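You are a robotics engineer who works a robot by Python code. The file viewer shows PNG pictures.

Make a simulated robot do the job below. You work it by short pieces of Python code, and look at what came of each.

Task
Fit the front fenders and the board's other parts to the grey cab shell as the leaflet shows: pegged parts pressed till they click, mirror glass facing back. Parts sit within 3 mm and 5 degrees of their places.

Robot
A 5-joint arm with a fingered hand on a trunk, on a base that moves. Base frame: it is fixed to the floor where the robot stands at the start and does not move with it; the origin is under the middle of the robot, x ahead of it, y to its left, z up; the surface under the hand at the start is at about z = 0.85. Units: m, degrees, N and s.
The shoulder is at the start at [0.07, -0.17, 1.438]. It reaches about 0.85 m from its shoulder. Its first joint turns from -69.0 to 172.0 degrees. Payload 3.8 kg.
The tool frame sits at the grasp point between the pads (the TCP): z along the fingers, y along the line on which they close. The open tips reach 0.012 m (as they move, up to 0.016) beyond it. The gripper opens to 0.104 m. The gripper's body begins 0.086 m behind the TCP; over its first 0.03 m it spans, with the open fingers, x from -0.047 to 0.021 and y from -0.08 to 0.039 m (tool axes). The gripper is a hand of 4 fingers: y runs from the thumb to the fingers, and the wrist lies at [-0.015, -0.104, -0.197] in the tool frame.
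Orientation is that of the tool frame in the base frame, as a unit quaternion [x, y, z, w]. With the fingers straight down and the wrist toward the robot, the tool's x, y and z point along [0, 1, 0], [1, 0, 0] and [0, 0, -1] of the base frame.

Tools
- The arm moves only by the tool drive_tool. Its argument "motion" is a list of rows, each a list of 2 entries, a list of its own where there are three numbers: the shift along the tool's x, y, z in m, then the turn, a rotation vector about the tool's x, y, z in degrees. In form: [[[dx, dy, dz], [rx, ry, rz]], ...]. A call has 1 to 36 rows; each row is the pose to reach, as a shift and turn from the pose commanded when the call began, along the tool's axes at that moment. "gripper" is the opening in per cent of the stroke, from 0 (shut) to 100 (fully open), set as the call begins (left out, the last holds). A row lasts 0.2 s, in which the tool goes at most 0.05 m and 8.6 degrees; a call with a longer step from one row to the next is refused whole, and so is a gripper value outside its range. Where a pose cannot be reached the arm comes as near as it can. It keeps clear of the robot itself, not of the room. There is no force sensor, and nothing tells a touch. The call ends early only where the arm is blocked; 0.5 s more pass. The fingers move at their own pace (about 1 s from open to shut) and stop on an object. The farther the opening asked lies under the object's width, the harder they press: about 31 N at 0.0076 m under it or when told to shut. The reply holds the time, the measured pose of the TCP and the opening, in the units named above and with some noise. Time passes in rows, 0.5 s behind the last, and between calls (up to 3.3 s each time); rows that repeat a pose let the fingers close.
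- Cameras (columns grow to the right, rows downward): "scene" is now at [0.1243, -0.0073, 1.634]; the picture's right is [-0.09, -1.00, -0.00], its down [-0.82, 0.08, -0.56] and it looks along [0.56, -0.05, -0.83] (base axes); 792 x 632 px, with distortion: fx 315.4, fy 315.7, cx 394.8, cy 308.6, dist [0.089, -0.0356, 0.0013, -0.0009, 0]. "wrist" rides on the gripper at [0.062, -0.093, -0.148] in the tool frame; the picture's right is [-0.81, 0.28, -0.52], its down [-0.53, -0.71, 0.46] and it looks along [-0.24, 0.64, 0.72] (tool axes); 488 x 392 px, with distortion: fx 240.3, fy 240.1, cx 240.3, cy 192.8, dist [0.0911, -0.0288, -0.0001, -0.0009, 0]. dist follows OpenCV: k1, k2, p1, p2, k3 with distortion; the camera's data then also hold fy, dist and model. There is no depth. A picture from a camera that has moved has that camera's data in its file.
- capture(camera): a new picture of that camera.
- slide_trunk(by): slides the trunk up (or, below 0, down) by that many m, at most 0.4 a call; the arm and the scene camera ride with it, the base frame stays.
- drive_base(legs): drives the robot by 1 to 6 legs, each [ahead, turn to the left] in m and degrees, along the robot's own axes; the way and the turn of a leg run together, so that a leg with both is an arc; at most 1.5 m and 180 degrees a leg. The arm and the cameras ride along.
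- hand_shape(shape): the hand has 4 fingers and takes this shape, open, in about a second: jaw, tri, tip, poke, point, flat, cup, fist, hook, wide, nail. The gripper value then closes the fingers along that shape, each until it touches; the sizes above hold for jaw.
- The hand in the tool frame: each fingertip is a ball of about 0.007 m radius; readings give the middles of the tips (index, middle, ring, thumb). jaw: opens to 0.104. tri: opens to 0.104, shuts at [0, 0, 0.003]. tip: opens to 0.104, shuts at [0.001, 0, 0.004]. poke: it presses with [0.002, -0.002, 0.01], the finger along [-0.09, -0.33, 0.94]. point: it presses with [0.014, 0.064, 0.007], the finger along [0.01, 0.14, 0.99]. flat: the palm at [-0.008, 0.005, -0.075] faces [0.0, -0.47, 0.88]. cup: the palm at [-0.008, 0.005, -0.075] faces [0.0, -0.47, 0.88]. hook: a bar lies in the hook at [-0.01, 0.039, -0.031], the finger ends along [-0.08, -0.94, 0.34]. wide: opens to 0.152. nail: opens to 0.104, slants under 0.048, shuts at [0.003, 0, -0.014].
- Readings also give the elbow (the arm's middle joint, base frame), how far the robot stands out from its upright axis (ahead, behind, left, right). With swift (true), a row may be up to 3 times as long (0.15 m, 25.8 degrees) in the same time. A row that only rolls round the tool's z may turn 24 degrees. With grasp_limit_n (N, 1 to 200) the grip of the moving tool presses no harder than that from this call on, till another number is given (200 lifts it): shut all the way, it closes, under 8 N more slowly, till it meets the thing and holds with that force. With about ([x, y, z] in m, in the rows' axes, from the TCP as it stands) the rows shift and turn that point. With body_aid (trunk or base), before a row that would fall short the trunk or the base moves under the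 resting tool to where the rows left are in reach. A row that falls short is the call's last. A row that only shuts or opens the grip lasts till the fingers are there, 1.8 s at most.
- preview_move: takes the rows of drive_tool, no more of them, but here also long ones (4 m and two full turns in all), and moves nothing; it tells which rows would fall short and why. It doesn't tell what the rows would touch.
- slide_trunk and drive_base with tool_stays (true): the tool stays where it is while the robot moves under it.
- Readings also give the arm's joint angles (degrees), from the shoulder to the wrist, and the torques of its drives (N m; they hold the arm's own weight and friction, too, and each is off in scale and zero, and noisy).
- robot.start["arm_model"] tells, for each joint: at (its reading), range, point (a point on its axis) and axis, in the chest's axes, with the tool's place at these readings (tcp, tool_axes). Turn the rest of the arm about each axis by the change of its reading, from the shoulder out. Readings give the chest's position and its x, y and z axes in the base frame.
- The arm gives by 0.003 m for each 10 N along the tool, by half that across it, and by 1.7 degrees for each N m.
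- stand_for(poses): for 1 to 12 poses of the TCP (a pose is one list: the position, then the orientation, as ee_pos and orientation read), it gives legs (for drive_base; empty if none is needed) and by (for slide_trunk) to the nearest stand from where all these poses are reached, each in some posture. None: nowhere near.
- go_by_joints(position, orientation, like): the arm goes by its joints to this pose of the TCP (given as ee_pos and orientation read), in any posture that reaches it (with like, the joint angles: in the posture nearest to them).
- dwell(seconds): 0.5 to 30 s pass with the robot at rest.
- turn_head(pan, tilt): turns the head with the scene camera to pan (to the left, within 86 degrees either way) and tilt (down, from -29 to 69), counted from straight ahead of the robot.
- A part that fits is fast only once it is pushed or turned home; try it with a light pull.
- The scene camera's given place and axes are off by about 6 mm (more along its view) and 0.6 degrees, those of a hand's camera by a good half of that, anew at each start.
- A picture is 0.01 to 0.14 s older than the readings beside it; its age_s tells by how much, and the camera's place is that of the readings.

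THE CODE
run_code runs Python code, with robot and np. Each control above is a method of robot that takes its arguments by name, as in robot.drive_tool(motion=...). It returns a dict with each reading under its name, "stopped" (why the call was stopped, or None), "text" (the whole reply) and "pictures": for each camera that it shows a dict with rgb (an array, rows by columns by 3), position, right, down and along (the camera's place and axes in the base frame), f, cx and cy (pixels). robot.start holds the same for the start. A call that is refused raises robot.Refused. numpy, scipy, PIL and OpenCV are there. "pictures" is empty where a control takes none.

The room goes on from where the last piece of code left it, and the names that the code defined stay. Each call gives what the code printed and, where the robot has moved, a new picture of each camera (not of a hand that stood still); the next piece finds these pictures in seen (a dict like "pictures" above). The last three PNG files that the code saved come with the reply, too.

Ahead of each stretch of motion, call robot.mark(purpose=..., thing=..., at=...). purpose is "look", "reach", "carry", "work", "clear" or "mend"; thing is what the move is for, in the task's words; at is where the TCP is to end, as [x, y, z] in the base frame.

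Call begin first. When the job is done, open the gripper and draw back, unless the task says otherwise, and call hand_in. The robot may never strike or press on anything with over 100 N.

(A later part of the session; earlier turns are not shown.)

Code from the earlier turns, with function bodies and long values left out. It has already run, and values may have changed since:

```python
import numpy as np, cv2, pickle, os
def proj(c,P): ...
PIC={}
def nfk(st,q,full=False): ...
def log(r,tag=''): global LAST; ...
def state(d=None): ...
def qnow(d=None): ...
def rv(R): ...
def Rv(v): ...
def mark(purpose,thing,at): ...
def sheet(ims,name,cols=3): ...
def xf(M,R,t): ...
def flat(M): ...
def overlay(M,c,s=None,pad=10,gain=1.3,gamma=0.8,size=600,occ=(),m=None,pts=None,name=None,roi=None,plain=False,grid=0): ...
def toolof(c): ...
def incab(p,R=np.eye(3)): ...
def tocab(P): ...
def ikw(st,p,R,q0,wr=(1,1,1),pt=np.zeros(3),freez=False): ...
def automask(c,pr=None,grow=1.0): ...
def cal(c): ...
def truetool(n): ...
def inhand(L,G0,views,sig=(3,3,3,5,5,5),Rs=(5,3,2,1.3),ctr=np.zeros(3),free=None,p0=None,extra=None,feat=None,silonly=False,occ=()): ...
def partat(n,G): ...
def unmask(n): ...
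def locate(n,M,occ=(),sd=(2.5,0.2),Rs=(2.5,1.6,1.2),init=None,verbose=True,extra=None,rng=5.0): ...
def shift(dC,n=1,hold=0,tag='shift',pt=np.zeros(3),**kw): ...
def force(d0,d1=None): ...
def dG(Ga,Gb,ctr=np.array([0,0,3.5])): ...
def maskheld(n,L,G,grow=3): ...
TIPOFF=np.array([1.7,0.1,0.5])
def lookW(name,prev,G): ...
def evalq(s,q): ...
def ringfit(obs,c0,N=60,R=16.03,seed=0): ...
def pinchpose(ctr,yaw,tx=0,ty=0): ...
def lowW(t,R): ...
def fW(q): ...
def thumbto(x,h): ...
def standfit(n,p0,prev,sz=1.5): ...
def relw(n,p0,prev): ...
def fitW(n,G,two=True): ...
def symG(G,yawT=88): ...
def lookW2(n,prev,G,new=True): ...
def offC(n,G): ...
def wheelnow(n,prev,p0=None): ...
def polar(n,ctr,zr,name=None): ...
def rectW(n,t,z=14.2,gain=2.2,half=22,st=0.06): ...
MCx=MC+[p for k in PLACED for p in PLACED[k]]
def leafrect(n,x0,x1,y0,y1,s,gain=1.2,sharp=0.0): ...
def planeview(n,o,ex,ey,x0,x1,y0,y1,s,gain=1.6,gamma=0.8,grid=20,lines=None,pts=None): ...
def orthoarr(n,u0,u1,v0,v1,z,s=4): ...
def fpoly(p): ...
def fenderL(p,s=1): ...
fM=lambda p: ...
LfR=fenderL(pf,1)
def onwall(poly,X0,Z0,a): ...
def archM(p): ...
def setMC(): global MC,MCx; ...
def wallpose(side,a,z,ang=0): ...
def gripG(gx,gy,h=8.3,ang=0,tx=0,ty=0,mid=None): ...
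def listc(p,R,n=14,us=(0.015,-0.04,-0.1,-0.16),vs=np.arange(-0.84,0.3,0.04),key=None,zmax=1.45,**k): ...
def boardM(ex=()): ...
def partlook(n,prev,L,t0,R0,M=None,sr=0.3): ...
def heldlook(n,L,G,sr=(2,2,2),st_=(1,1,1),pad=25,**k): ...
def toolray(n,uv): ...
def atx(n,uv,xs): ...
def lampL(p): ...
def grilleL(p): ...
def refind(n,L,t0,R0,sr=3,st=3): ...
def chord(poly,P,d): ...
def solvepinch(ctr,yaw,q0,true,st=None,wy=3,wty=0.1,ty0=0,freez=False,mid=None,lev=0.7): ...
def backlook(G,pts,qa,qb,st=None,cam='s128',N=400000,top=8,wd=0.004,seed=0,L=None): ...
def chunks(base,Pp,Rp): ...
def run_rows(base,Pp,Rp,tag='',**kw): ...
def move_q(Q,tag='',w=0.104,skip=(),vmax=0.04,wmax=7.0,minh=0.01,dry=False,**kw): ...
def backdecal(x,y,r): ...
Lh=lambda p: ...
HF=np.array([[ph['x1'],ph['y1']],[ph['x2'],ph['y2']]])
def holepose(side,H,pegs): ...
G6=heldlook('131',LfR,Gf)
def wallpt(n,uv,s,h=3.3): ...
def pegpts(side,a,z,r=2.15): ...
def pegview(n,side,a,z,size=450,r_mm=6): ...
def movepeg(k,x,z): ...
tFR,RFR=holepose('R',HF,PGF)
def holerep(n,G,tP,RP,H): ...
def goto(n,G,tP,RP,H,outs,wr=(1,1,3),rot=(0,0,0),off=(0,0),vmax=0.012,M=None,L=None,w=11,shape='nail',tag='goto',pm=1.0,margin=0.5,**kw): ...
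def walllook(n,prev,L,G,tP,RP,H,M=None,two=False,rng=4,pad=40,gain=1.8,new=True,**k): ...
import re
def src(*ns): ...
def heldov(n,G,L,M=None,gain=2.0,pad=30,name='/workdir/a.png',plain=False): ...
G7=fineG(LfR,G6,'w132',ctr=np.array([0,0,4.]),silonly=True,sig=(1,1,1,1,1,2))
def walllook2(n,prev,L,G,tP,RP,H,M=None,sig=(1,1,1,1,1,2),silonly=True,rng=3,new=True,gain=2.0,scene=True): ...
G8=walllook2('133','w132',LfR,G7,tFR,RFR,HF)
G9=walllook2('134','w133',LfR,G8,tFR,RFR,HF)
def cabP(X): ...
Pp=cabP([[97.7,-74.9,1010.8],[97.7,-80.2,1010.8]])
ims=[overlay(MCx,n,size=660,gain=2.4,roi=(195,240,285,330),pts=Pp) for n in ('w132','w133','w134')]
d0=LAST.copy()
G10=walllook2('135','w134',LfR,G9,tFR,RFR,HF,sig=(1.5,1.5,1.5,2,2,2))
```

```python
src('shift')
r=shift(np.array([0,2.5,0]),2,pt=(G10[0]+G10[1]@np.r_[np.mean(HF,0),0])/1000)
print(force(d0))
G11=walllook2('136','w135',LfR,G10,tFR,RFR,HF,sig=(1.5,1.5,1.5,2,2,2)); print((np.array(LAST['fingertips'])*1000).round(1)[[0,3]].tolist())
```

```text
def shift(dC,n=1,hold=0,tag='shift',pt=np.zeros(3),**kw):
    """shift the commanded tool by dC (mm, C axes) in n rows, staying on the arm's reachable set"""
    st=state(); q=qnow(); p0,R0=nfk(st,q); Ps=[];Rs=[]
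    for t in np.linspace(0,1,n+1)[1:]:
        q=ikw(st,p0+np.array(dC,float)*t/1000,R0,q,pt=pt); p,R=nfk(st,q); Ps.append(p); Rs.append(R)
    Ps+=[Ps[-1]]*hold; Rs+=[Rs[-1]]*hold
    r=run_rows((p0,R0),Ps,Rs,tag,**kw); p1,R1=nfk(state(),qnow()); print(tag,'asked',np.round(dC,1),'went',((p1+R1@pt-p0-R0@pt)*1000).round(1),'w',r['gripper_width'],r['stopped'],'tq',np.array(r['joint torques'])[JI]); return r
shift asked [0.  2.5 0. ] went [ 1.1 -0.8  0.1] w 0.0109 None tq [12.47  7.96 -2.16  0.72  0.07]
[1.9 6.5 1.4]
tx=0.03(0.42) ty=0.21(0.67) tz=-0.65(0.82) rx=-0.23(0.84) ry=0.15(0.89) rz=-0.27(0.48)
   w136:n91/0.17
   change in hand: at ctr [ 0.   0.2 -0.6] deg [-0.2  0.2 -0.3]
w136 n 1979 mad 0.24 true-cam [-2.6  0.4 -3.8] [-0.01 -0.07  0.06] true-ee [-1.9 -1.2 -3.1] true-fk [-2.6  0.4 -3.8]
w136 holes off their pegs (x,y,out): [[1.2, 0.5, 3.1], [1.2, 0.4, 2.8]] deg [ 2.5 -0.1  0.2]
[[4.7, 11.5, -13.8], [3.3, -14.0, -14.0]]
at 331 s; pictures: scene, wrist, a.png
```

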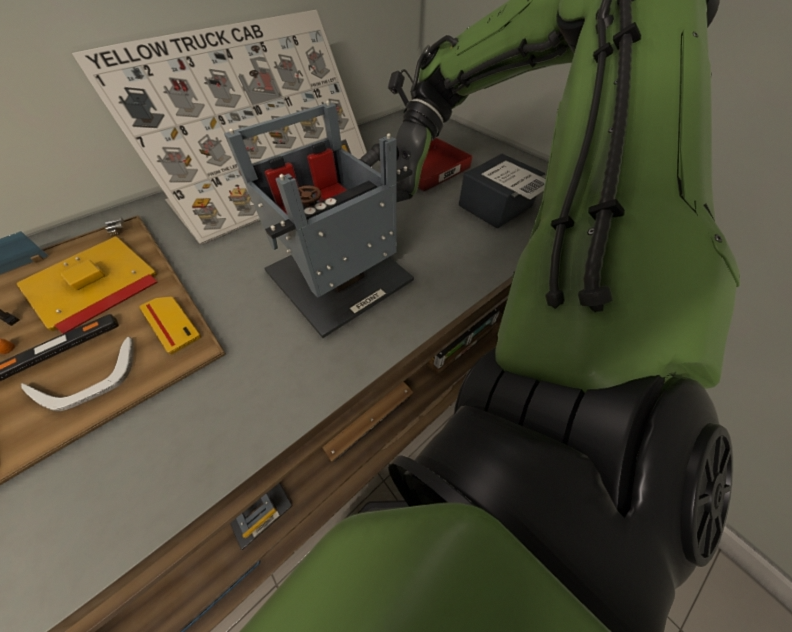

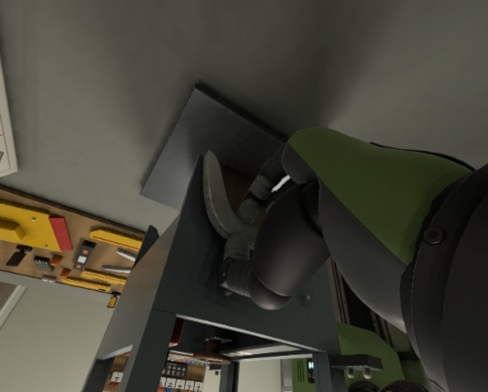

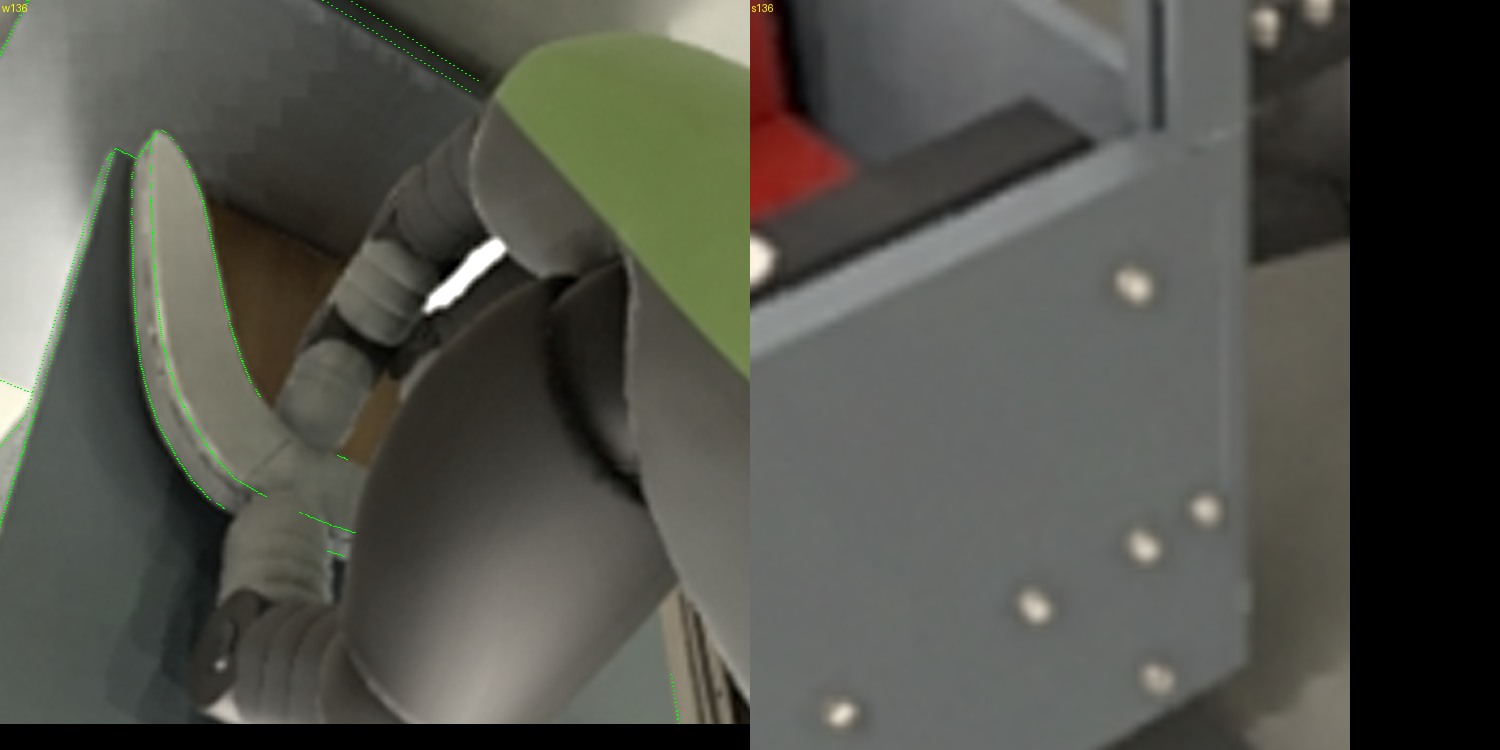

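```python
Ptip=cabP([[8,-78,915]])[0]
ims=[]
for n,G in (('132',G7),('133',G8),('134',G9),('135',G10),('136',G11)):
    c=cal('s'+n); uv=proj(c,Ptip[None]/1000)[0].round(); t,R=partat('w'+n,G); Mh=xf(LfR,R,t)
    roi=(uv[0]-8,uv[1]-22,uv[0]+10,uv[1]+12)
    ims.append(overlay(MCx+Mh,'s'+n,size=640,gain=1.9,gamma=1.3,roi=roi,plain=False))
    print(n,'tip in cab',tocab(t+R@np.array([-67,-64,0])).round(1),PIC['s'+n]['own'].round(1))
sheet(ims,'/workdir/a.png',5)
```

```text
132 tip in cab [ 10.4 -84.1 906.5] [-1.2  1.4 -0.4  0.1  0.1 -0. ]
133 tip in cab [ 12.3 -78.4 905.4] [-1.5  1.4 -0.6  0.   0.2 -0. ]
134 tip in cab [ 11.1 -78.8 909. ] [-1.5  1.5 -0.4  0.1  0.1 -0. ]
135 tip in cab [ 11.9 -75.4 909.8] [-1.3  1.5 -0.4  0.1  0.1  0. ]
136 tip in cab [ 12.4 -75.2 909.3] [-1.5  1.4 -0.6  0.   0.2 -0. ]
at 331 s; pictures: a.png
```

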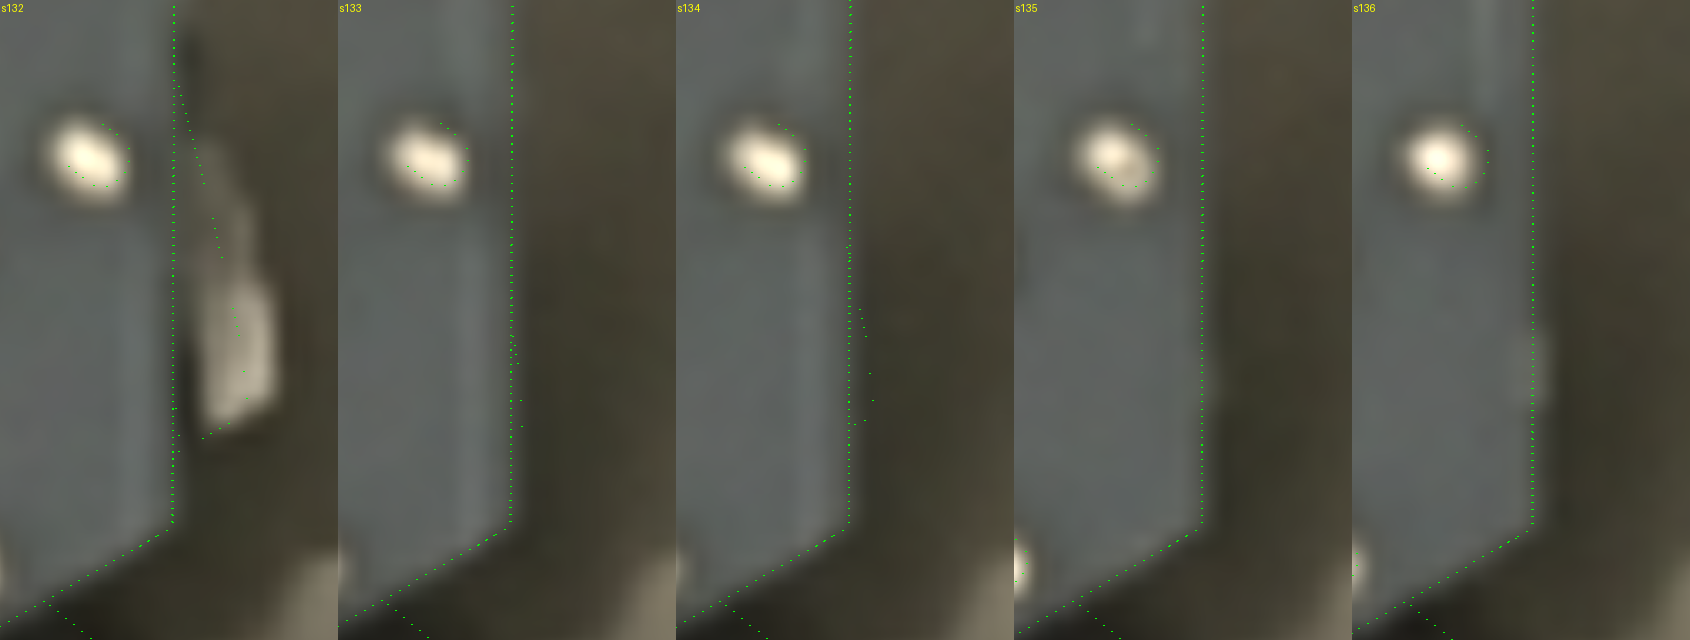

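```python
for k in sorted(k for k in globals() if re.fullmatch(r'G\d+\w*',k)):
    G=globals()[k]
    if isinstance(G,tuple) and len(G)==2 and np.shape(G[1])==(3,3):
        tp=np.array(PIC['w131']['read']['fingertips'])*1000+TIPOFF
        print(k,G[0].round(1),rv(G[1]@np.diag([1,-1,-1])).round(1),((tp[[0,3]]-G[0])@G[1]).round(1).tolist())
for n in ('w128','w129','w130','w131'): print(n,(np.array(PIC[n]['read']['fingertips'])*1000).round(1)[[0,3]].tolist())
heldov('131',G6,LfR,gain=1.3)
```

```text
G0 [-15.    2.   -4.1] [ -0.6  -0.4 -11.5] [[18.0, -13.0, 8.6], [23.2, 12.9, 9.2]]
G1 [-15.    1.7  -4.5] [ -1.1  -1.  -12.4] [[17.6, -13.6, 8.3], [23.3, 12.2, 9.1]]
G10 [-13.7   0.   -4.2] [  6.1   0.  -10.2] [[16.8, -13.2, 9.7], [21.5, 12.7, 7.2]]
G11 [-13.7   0.3  -4.8] [  5.8   0.2 -10.4] [[16.8, -13.1, 9.0], [21.6, 12.7, 6.6]]
G2 [-15.5   2.1  -3.5] [  2.1  -0.9 -10.6] [[18.5, -12.2, 9.8], [23.4, 13.7, 9.2]]
G3 [-15.5   2.1  -3.4] [  2.1  -0.8 -10.7] [[18.6, -12.2, 9.9], [23.4, 13.7, 9.3]]
G32 [51.7 -3.2 56.1] [ 5.  45.9  3. ] [[17.9, -8.1, 81.9], [16.0, 18.2, 80.5]]
G35 [52.1 -2.5 56. ] [ 4.7 45.7  0.5] [[16.8, -7.1, 82.2], [16.0, 19.2, 80.5]]
G36 [51.5 -3.8 56.2] [ 5.2 45.3 -0.9] [[16.7, -7.2, 82.2], [16.4, 19.1, 80.1]]
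G37 [50.2 -3.4 57.2] [ 4.4 44.2 -2.3] [[16.4, -7.6, 82.3], [16.8, 18.7, 80.3]]
G38 [53.7 -1.8 53.7] [ 3.  48.  -2.9] [[16.7, -7.8, 81.1], [17.5, 18.6, 79.5]]
G38b [53.8 -2.1 53.5] [ 3.3 48.3 -2.8] [[16.8, -7.7, 81.0], [17.6, 18.7, 79.3]]
G39 [55.2 -2.  56.9] [ 3.  48.7 -2.4] [[19.1, -8.0, 84.1], [19.7, 18.3, 82.6]]
G4 [-14.6   1.9  -3.5] [  2.6   0.4 -12.7] [[17.5, -12.9, 9.4], [23.3, 12.9, 8.5]]
G40 [51.9 -2.6 53. ] [ 3.4 49.4 -2.4] [[19.3, -8.4, 78.9], [19.8, 17.9, 77.3]]
G45 [ 15.4 -34.8  44.4] [-12.8  -6.6 179.3] [[18.5, 41.5, 58.2], [18.4, 15.2, 56.6]]
G5 [-14.1  -0.9  -4.1] [ 2.8  0.2 -9.4] [[17.2, -14.5, 9.1], [21.5, 11.6, 8.1]]
G6 [-13.7  -1.2  -3.4] [ 3.   1.  -7.5] [[17.4, -14.0, 9.6], [20.8, 12.1, 8.5]]
G7 [-13.9  -1.   -3.3] [ 3.   0.9 -7.6] [[17.5, -13.9, 9.7], [21.0, 12.2, 8.6]]
G8 [-14.9   0.9  -3.6] [ 5.3  0.2 -9.9] [[18.1, -12.5, 10.0], [22.6, 13.4, 7.8]]
G9 [-14.9   1.   -3.6] [ 5.6  0.1 -9.8] [[18.2, -12.4, 10.1], [22.7, 13.6, 7.8]]
w128 [[3.1, 12.2, -13.5], [2.9, -14.0, -14.4]]
w129 [[3.7, 12.3, -12.6], [2.9, -14.0, -14.4]]
w130 [[4.2, 10.3, -13.7], [3.2, -14.8, -15.0]]
w131 [[3.5, 10.9, -13.1], [3.5, -15.5, -13.4]]
at 331 s; pictures: a.png
```

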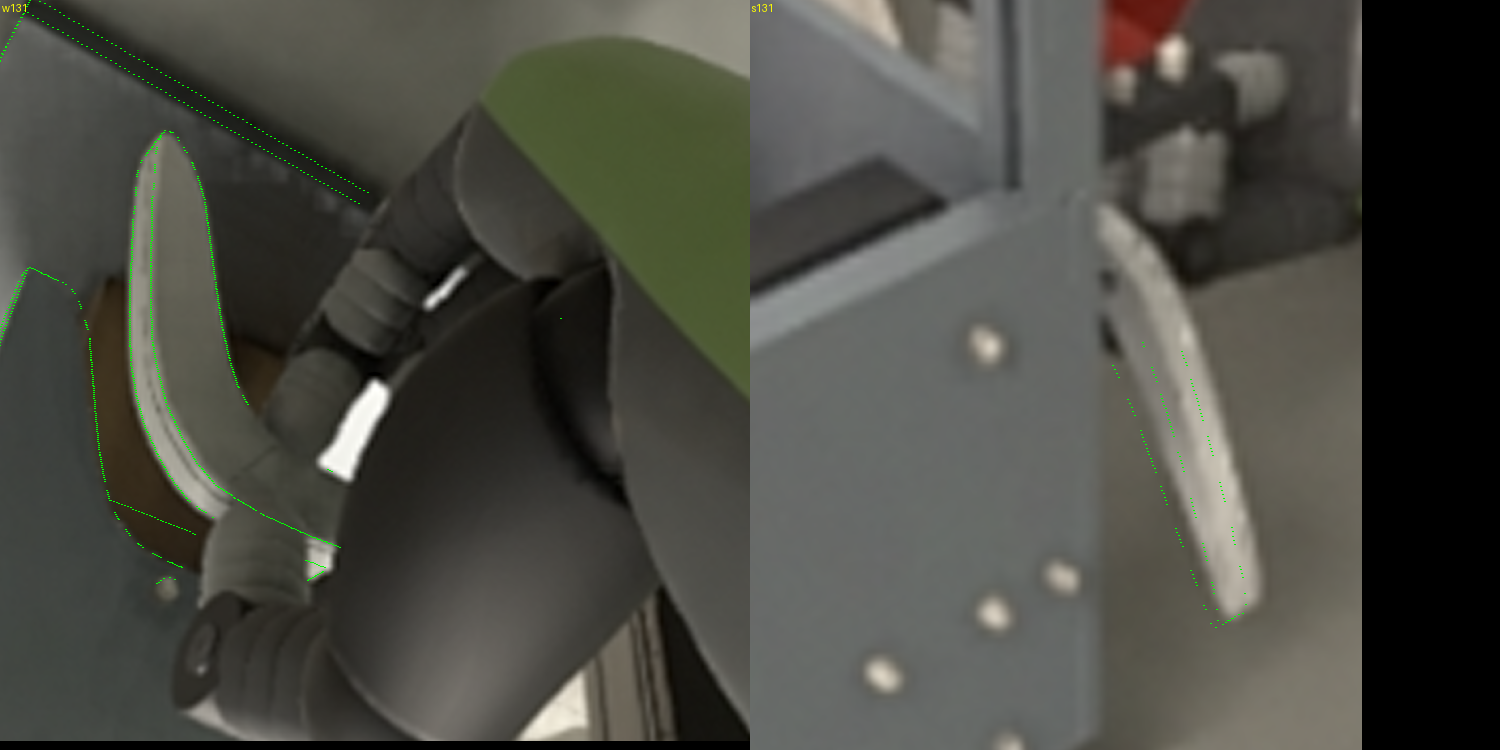

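```python
s='s131'; maskheld(s,LfR,G6,grow=3); locate(s,MCx,rng=3); automask(PIC[s],toolof(PIC['w131']),grow=-6)
m0=PIC[s]['mask'].copy()
t,R=partat('w131',G6); Mh=xf(LfR,R,t)
uv=proj(cal(s),flat(Mh)[0]/1000); roi=(*(uv.min(0)-14).round(),*(uv.max(0)+14).round()); print(roi)
PIC[s]['mask'][:]=False
uvt=proj(cal(s),(t+R@np.array([-25,0,4.]))[None]/1000)[0]; PIC[s]['mask'][:int(uvt[1]),:]=True
unmask('w131')
Gj=inhand(LfR,G6,['w131',s],ctr=np.array([0,0,4.]),sig=(4,4,4,4,4,4),Rs=(2.6,1.8,1.3),occ=MCx,silonly=True)
dG(G6,Gj,np.array([0,0,4.])); holerep('w131',Gj,tFR,RFR,HF); holerep('w131',G6,tFR,RFR,HF)
t,R=partat('w131',Gj); Mh=xf(LfR,R,t)
sheet([overlay(MCx+Mh,'w131',size=800,gain=1.4,roi=(195,140,285,275)),overlay(MCx+Mh,s,size=800,gain=1.3,roi=roi)],'/workdir/a.png',2)
```

```text
s131 n 1818 mad 0.32 true-cam [-0.3  1.4 -0.6] [-0.1   0.01 -0.08] true-ee [-321.3  248.6  140.5] true-fk [-321.   247.7  139.2]
(np.float64(354.0), np.float64(161.0), np.float64(429.0), np.float64(253.0))
tx=-0.22(0.24) ty=-0.87(0.35) tz=-1.61(0.35) rx=0.29(0.45) ry=-1.85(0.23) rz=0.35(0.36)
   w131:n93/0.19 s131:n37/0.13
   change in hand: at ctr [-0.2 -0.9 -1.6] deg [ 0.3 -1.9  0.3]
w131 holes off their pegs (x,y,out): [[0.8, -0.2, 43.9], [0.7, 1.0, 44.7]] deg [ 0.1  1.1 -1.5]
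w131 holes off their pegs (x,y,out): [[0.7, -1.1, 42.4], [0.6, -0.2, 41.9]] deg [-0.4 -0.7 -1.1]
at 331 s; pictures: a.png
```

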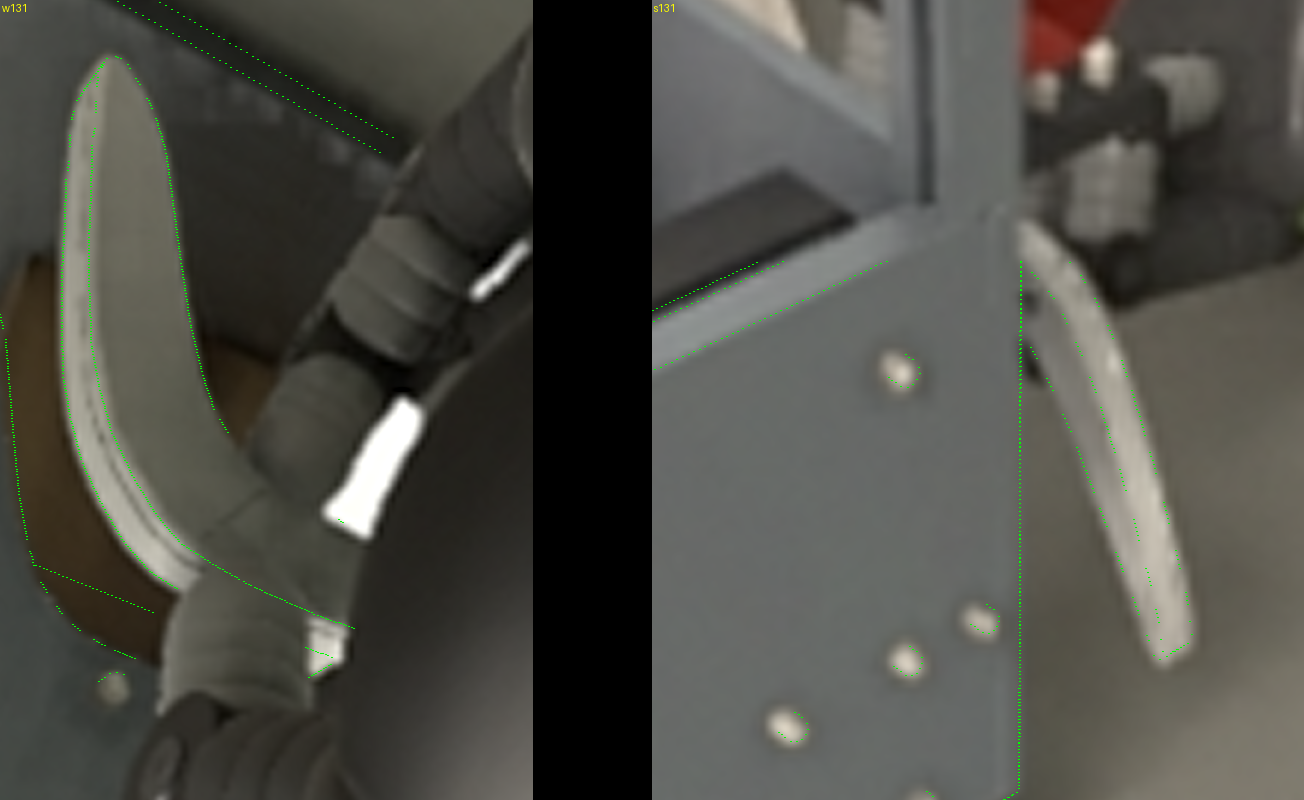

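```python
def Gmul(A,B): return A[0]+A[1]@B[0],A[1]@B[1]
def Ginv(A): return -A[1].T@A[0],A[1].T
BIASF=Gmul(Ginv(G6),Gj); print(BIASF[0],rv(BIASF[1]))
for n,G in (('w134',G9),('w135',G10),('w136',G11)): holerep(n,Gmul(G,BIASF),tFR,RFR,HF)
def wiggle(D,pt=np.zeros(3),tag='wiggle',**kw):
    """rows through the cumulative shifts D (mm, C axes)"""
    st=state(); q=qnow(); p0,R0=nfk(st,q); Ps=[];Rs=[]
    for d in D:
        q=ikw(st,p0+np.array(d,float)/1000,R0,q,pt=pt); p,R=nfk(st,q); Ps.append(p); Rs.append(R)
    r=run_rows((p0,R0),Ps,Rs,tag,**kw); p1,R1=nfk(state(),qnow()); print(tag,'asked',np.round(D[-1],1),'went',((p1+R1@pt-p0-R0@pt)*1000).round(1),'w',r['gripper_width'],r['stopped']); return r
ptF=(G11[0]+G11[1]@np.r_[np.mean(HF,0),0])/1000
mark('work','right front fender',(tFR/1000))
r=wiggle([(0,-2.5,0),(-0.5,-2.5,-0.7),(-1.0,-2.5,-1.5),(-1.0,-1.5,-1.5),(-1.0,-0.5,-1.5)],ptF)
print(force(d0))
G12=walllook2('137','w135',LfR,G11,tFR,RFR,HF,sig=(1.5,1.5,1.5,2,2,2)); holerep('w137',Gmul(G12,BIASF),tFR,RFR,HF); print((np.array(LAST['fingertips'])*1000).round(1)[[0,3]].tolist())
```

```text
[0.1974 1.0043 2.0082] [ 0.5244  1.7787 -0.4488]
w134 holes off their pegs (x,y,out): [[0.3, 0.8, 8.0], [0.2, 1.0, 9.2]] deg [ 2.9  1.8 -0.3]
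w135 holes off their pegs (x,y,out): [[1.2, 1.5, 4.8], [1.2, 1.8, 6.1]] deg [ 3.3  1.9 -0.4]
w136 holes off their pegs (x,y,out): [[1.4, 1.4, 4.7], [1.4, 1.5, 5.8]] deg [ 3.   1.7 -0.2]
wiggle asked [-1.  -0.5 -1.5] went [-0.9  2.8 -2.4] w 0.0104 None
[1.2 4.  0. ]
tx=0.17(0.39) ty=-0.13(0.65) tz=0.17(0.82) rx=-1.97(0.84) ry=-0.55(0.83) rz=0.59(0.49)
   w137:n93/0.20
   change in hand: at ctr [ 0.2 -0.1  0.2] deg [-2.  -0.6  0.6]
w137 n 2001 mad 0.26 true-cam [-2.6 -1.2 -2.7] [0.05 0.04 0.06] true-ee [-1.9  0.1 -1.3] true-fk [-2.6 -1.2 -2.7]
w137 holes off their pegs (x,y,out): [[0.5, -0.5, 1.5], [0.5, -0.1, 2.3]] deg [ 0.8  1.  -0.5]
w137 holes off their pegs (x,y,out): [[0.8, 0.4, 3.1], [0.7, 1.1, 5.1]] deg [ 1.3  2.8 -0.9]
[[4.7, 11.5, -13.8], [3.3, -14.0, -14.0]]
at 332 s; pictures: scene, wrist, a.png
```

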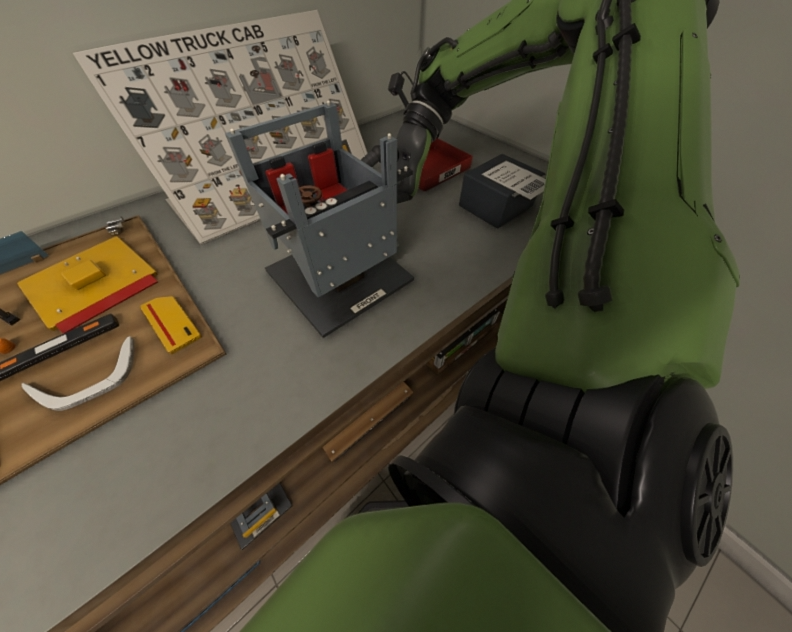

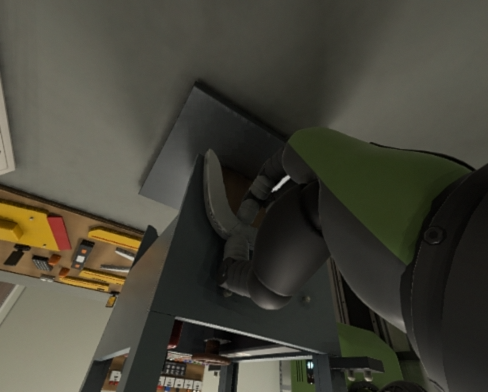

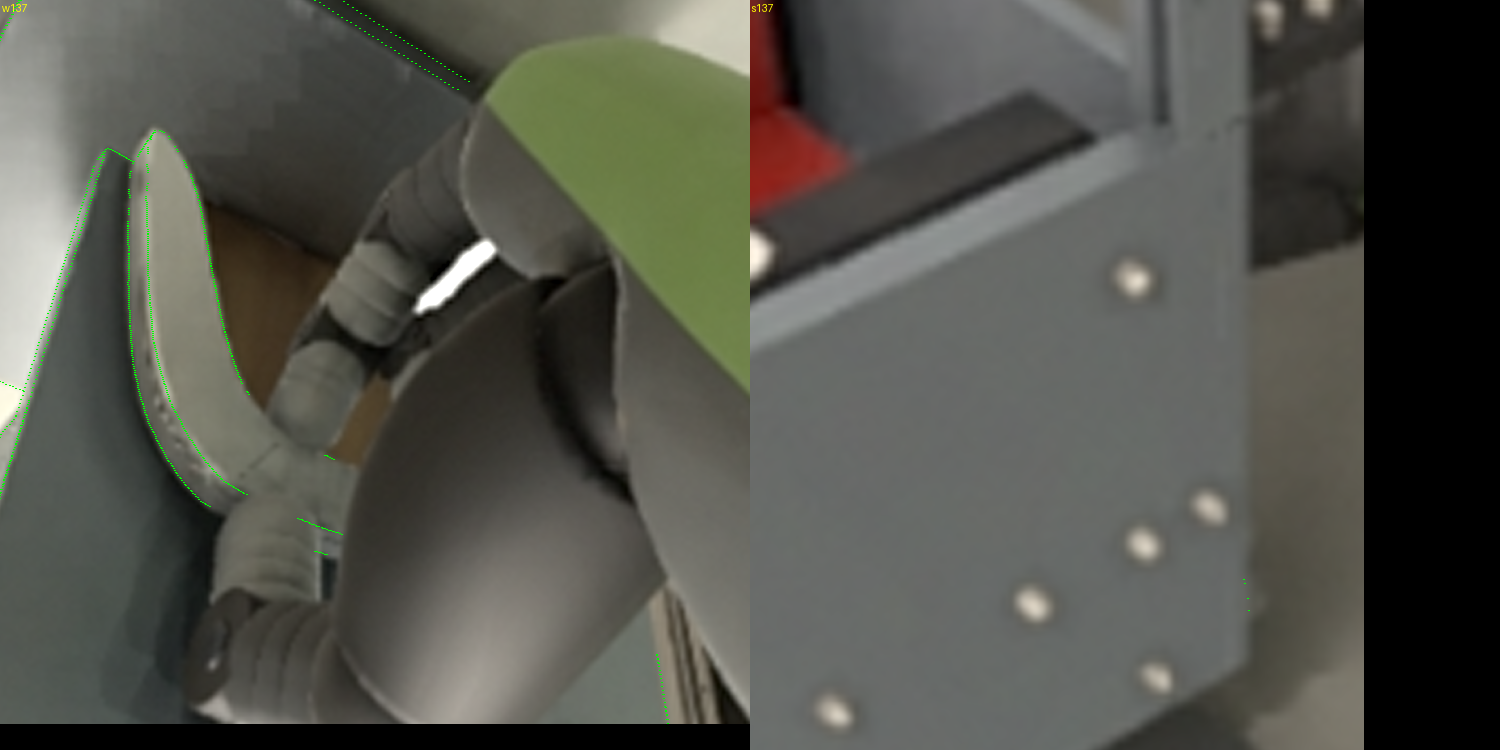

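```python
src('ikw')
def wig2(S,pt,tag='wiggle',wr=(1,1,3),dry=False,**kw):
    """rows through cumulative (shift mm C, rotvec deg C) about the tool point pt (m)"""
    st=state(); q=qnow(); p0,R0=nfk(st,q); Ps=[];Rs=[]; c0=p0+R0@pt
    for d,a in S:
        R1=Rv(a)@R0; q=ikw(st,c0+np.array(d,float)/1000-R1@pt,R1,q,pt=pt,wr=wr); p,R=nfk(st,q); Ps.append(p); Rs.append(R)
    print('planned turn',rv(Rs[-1]@R0.T).round(2),'shift',((Ps[-1]+Rs[-1]@pt-c0)*1000).round(1))
    if dry: return
    r=run_rows((p0,R0),Ps,Rs,tag,**kw); p1,R1=nfk(state(),qnow()); print(tag,'went',((p1+R1@pt-c0)*1000).round(1),rv(R1@R0.T).round(2),'w',r['gripper_width'],r['stopped']); return r
Gb=Gmul(G12,BIASF); ptR=(Gb[0]+Gb[1]@np.r_[HF[0],0])/1000; nR=RFR[:,2]; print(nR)
wig2([((0,0,0),nR*0.7),((0,0,0),nR*1.4),((0,0.7,0),nR*1.4),((0,1.5,0),nR*1.4)],ptR,dry=True)
```

```text
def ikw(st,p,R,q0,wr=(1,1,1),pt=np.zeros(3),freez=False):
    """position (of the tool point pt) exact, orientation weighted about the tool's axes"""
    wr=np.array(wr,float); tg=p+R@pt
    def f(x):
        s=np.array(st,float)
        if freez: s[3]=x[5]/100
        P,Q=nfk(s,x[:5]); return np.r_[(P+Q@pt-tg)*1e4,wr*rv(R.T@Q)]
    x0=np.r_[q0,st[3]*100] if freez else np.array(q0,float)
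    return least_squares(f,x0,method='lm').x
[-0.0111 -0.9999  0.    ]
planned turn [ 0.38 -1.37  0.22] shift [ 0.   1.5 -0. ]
at 332 s; pictures: none, as the robot has not moved
```

```python
r=wig2([((0,0,0),nR*0.7),((0,0,0),nR*1.4),((0,0.7,0),nR*1.4),((0,1.5,0),nR*1.4)],ptR)
print(force(d0))
G13=walllook2('138','w137',LfR,G12,tFR,RFR,HF,sig=(1.5,1.5,1.5,2,2,2)); holerep('w138',Gmul(G13,BIASF),tFR,RFR,HF); print((np.array(LAST['fingertips'])*1000).round(1)[[0,3]].tolist())
```

```text
planned turn [ 0.38 -1.37  0.22] shift [ 0.   1.5 -0. ]
wiggle went [-0.2  0.9  0.3] [ 0.44 -1.3   0.05] w 0.0107 None
[2.1 5.  1.5]
tx=0.06(0.41) ty=0.18(0.67) tz=-0.42(0.88) rx=-1.66(0.90) ry=-0.23(0.96) rz=0.25(0.50)
   w138:n94/0.28
   change in hand: at ctr [ 0.1  0.2 -0.4] deg [-1.7 -0.2  0.2]
w138 n 1981 mad 0.23 true-cam [-2.4 -1.4 -2.8] [-0.02 -0.08  0.04] true-ee [-1.9  0.  -2.1] true-fk [-2.4 -1.4 -2.8]
w138 holes off their pegs (x,y,out): [[0.7, -0.2, 1.2], [0.8, -0.7, 2.4]] deg [-0.4  1.5  0.7]
w138 holes off their pegs (x,y,out): [[0.9, 0.7, 2.7], [1.0, 0.6, 5.2]] deg [0.1 3.3 0.2]
[[4.7, 11.5, -13.8], [3.3, -14.0, -14.0]]
at 333 s; pictures: scene, wrist, a.png
```

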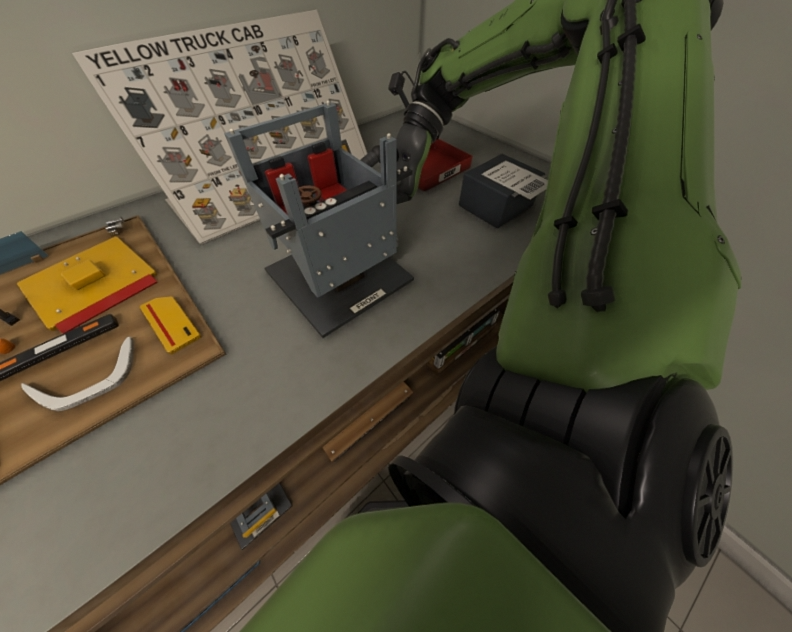

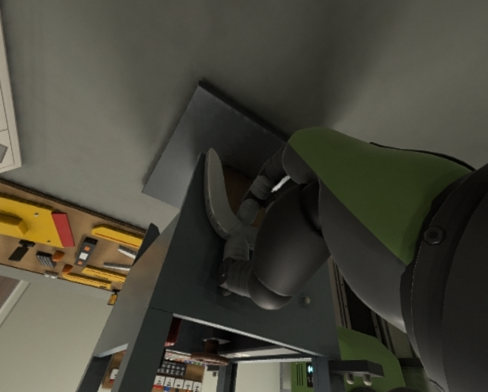

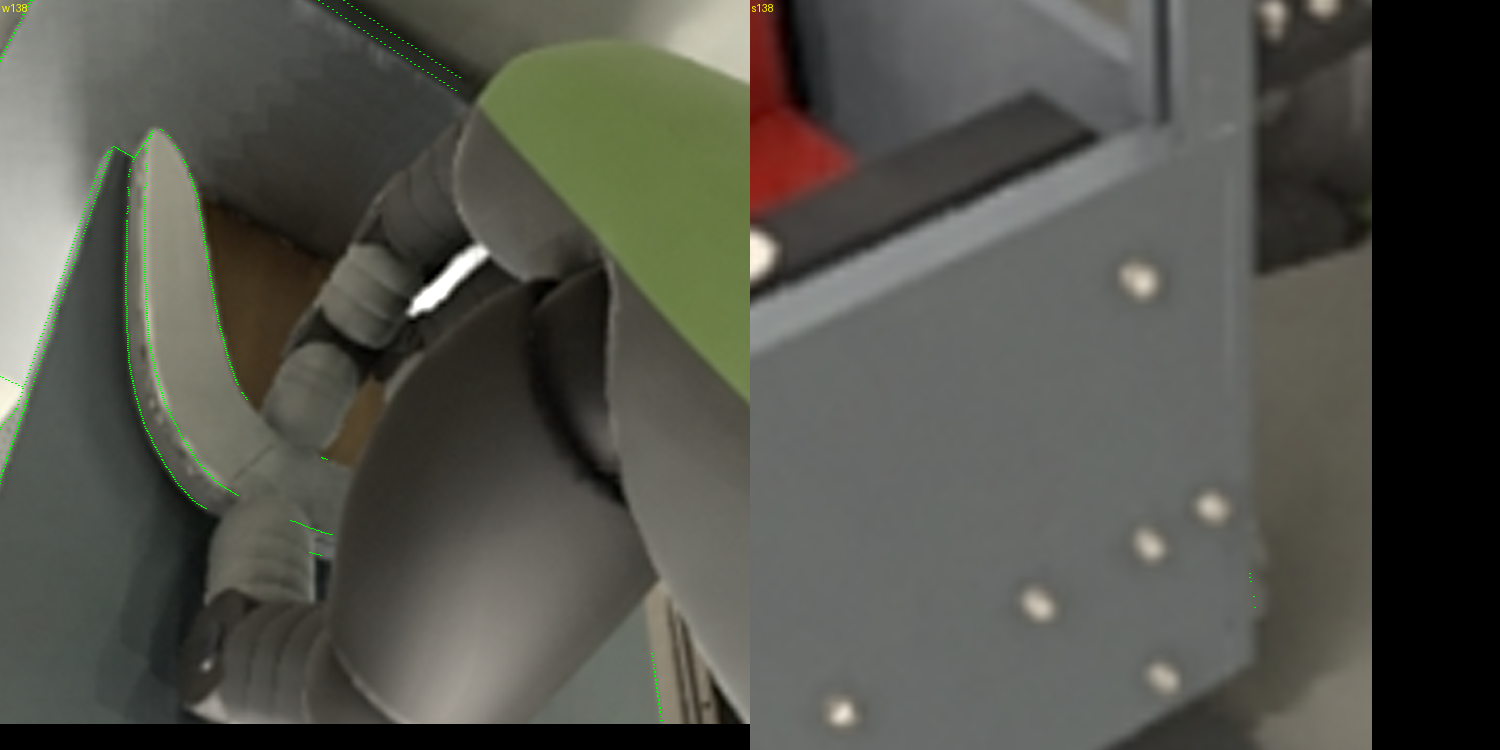

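```python
Gb=Gmul(G13,BIASF); ptR=(Gb[0]+Gb[1]@np.r_[HF[0],0])/1000
fy=RFR@np.array([0.53,-0.85,0])*1.5
r=wig2([((0,0,0),nR*0.8+fy*0.5),((0,0,0),nR*1.7+fy),((0,0,0),nR*0.5+fy),((0,0,0),nR*-0.8+fy),((0,0,0),nR*-2.0+fy),((0,0,0),nR*-2.8+fy),((0,0,0),nR*-1.6+fy),((0,0,0),nR*-0.5+fy)],ptR)
print(force(d0))
G14=walllook2('139','w138',LfR,G13,tFR,RFR,HF,sig=(1.5,1.5,1.5,2,2,2)); holerep('w139',Gmul(G14,BIASF),tFR,RFR,HF); print((np.array(LAST['fingertips'])*1000).round(1)[[0,3]].tolist())
```

```text
planned turn [ 0.63  0.48 -1.38] shift [-0. -0.  0.]
wiggle went [ 0.8  0.5 -0.2] [ 0.4   0.47 -1.1 ] w 0.0097 None
[-1.9  4.6 -0.8]
tx=-0.66(0.46) ty=-0.09(0.69) tz=0.38(0.88) rx=-0.16(1.03) ry=0.97(1.24) rz=-1.44(0.49)
   w139:n93/0.20
   change in hand: at ctr [-0.7 -0.1  0.4] deg [-0.2  1.  -1.4]
w139 n 1978 mad 0.22 true-cam [-2.7 -0.9 -3.3] [-0.02 -0.01  0.04] true-ee [-2.1 -0.4 -2.8] true-fk [-2.7 -0.9 -3.3]
w139 holes off their pegs (x,y,out): [[0.4, -0.5, -0.2], [0.6, -1.7, -0.5]] deg [-0.3 -0.4  1.5]
w139 holes off their pegs (x,y,out): [[0.6, 0.4, 1.3], [0.7, -0.5, 2.4]] deg [0.2 1.4 1.1]
[[2.4, 10.8, -13.1], [3.3, -15.0, -14.0]]
at 335 s; pictures: scene, wrist, a.png
```

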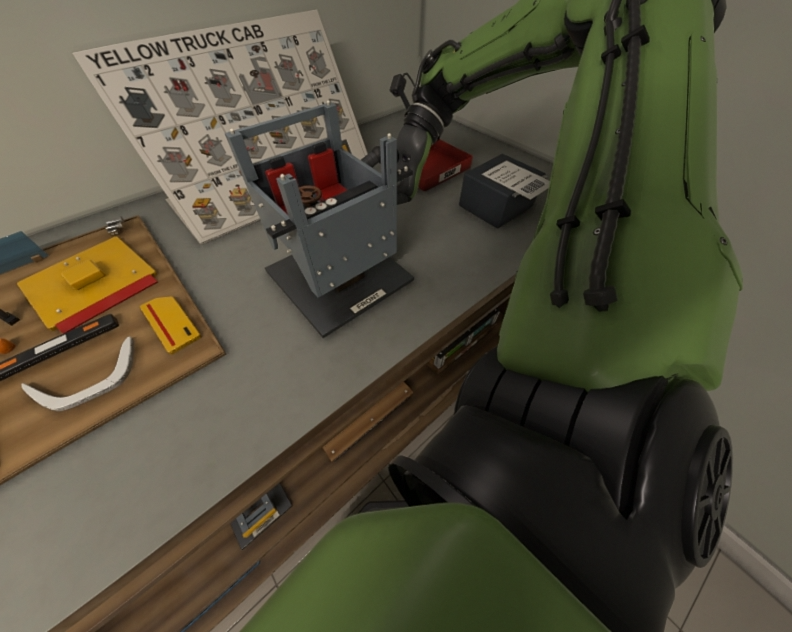

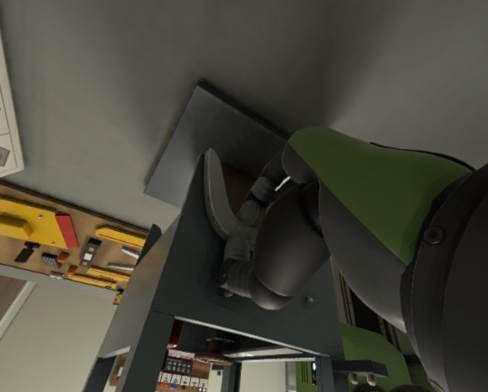

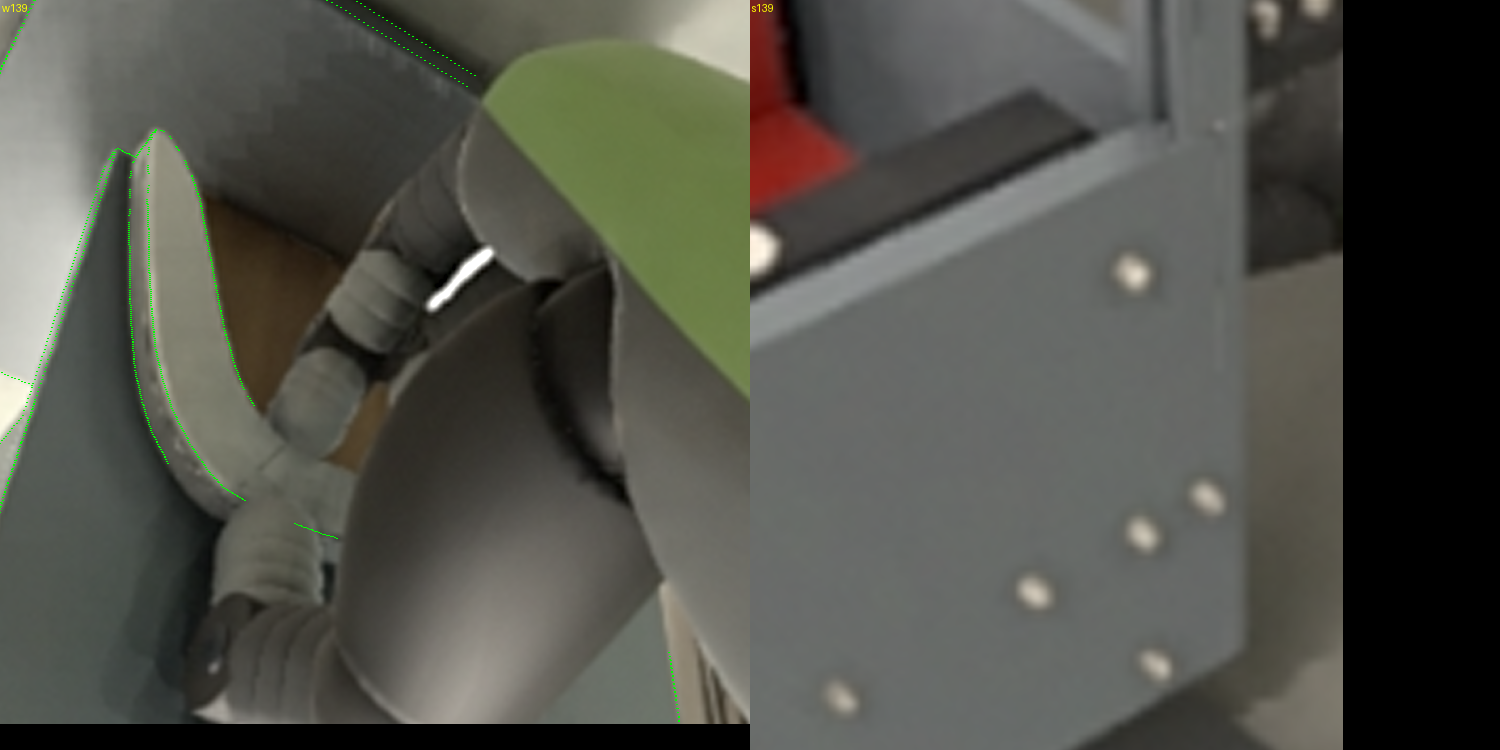

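```python
Gb=Gmul(G14,BIASF); ptR=(Gb[0]+Gb[1]@np.r_[HF[0],0])/1000
r=wig2([((0,1.3,0),nR*0.4),((0,2.6,0),nR*0.8),((0,3.2,0),nR*0.8)],ptR)
print(force(d0))
G15=walllook2('140','w139',LfR,G14,tFR,RFR,HF,sig=(1.5,1.5,1.5,2,2,2)); holerep('w140',Gmul(G15,BIASF),tFR,RFR,HF); print((np.array(LAST['fingertips'])*1000).round(1)[[0,3]].tolist())
```

```text
planned turn [ 0.19 -0.79  0.12] shift [ 0.   3.2 -0. ]
wiggle went [-1.2  0.4 -0.4] [ 0.16 -0.79 -0.24] w 0.01 None
[0.1 9.  0.4]
tx=-0.24(0.47) ty=0.59(0.70) tz=0.40(0.85) rx=-0.53(1.12) ry=0.13(1.25) rz=0.66(0.52)
   w140:n92/0.17
   change in hand: at ctr [-0.2  0.6  0.4] deg [-0.5  0.1  0.7]
w140 n 1963 mad 0.22 true-cam [-1.6 -1.  -2.8] [ 0.05 -0.13  0.08] true-ee [-2.1 -0.4 -2.9] true-fk [-1.6 -1.  -2.8]
w140 holes off their pegs (x,y,out): [[0.1, -0.9, -1.0], [0.3, -2.3, -1.4]] deg [-0.7 -0.7  1.8]
w140 holes off their pegs (x,y,out): [[0.2, -0.0, 0.6], [0.4, -1.1, 1.4]] deg [-0.2  1.1  1.3]
[[2.6, 11.4, -14.5], [3.3, -15.0, -14.0]]
at 336 s; pictures: scene, wrist, a.png
```

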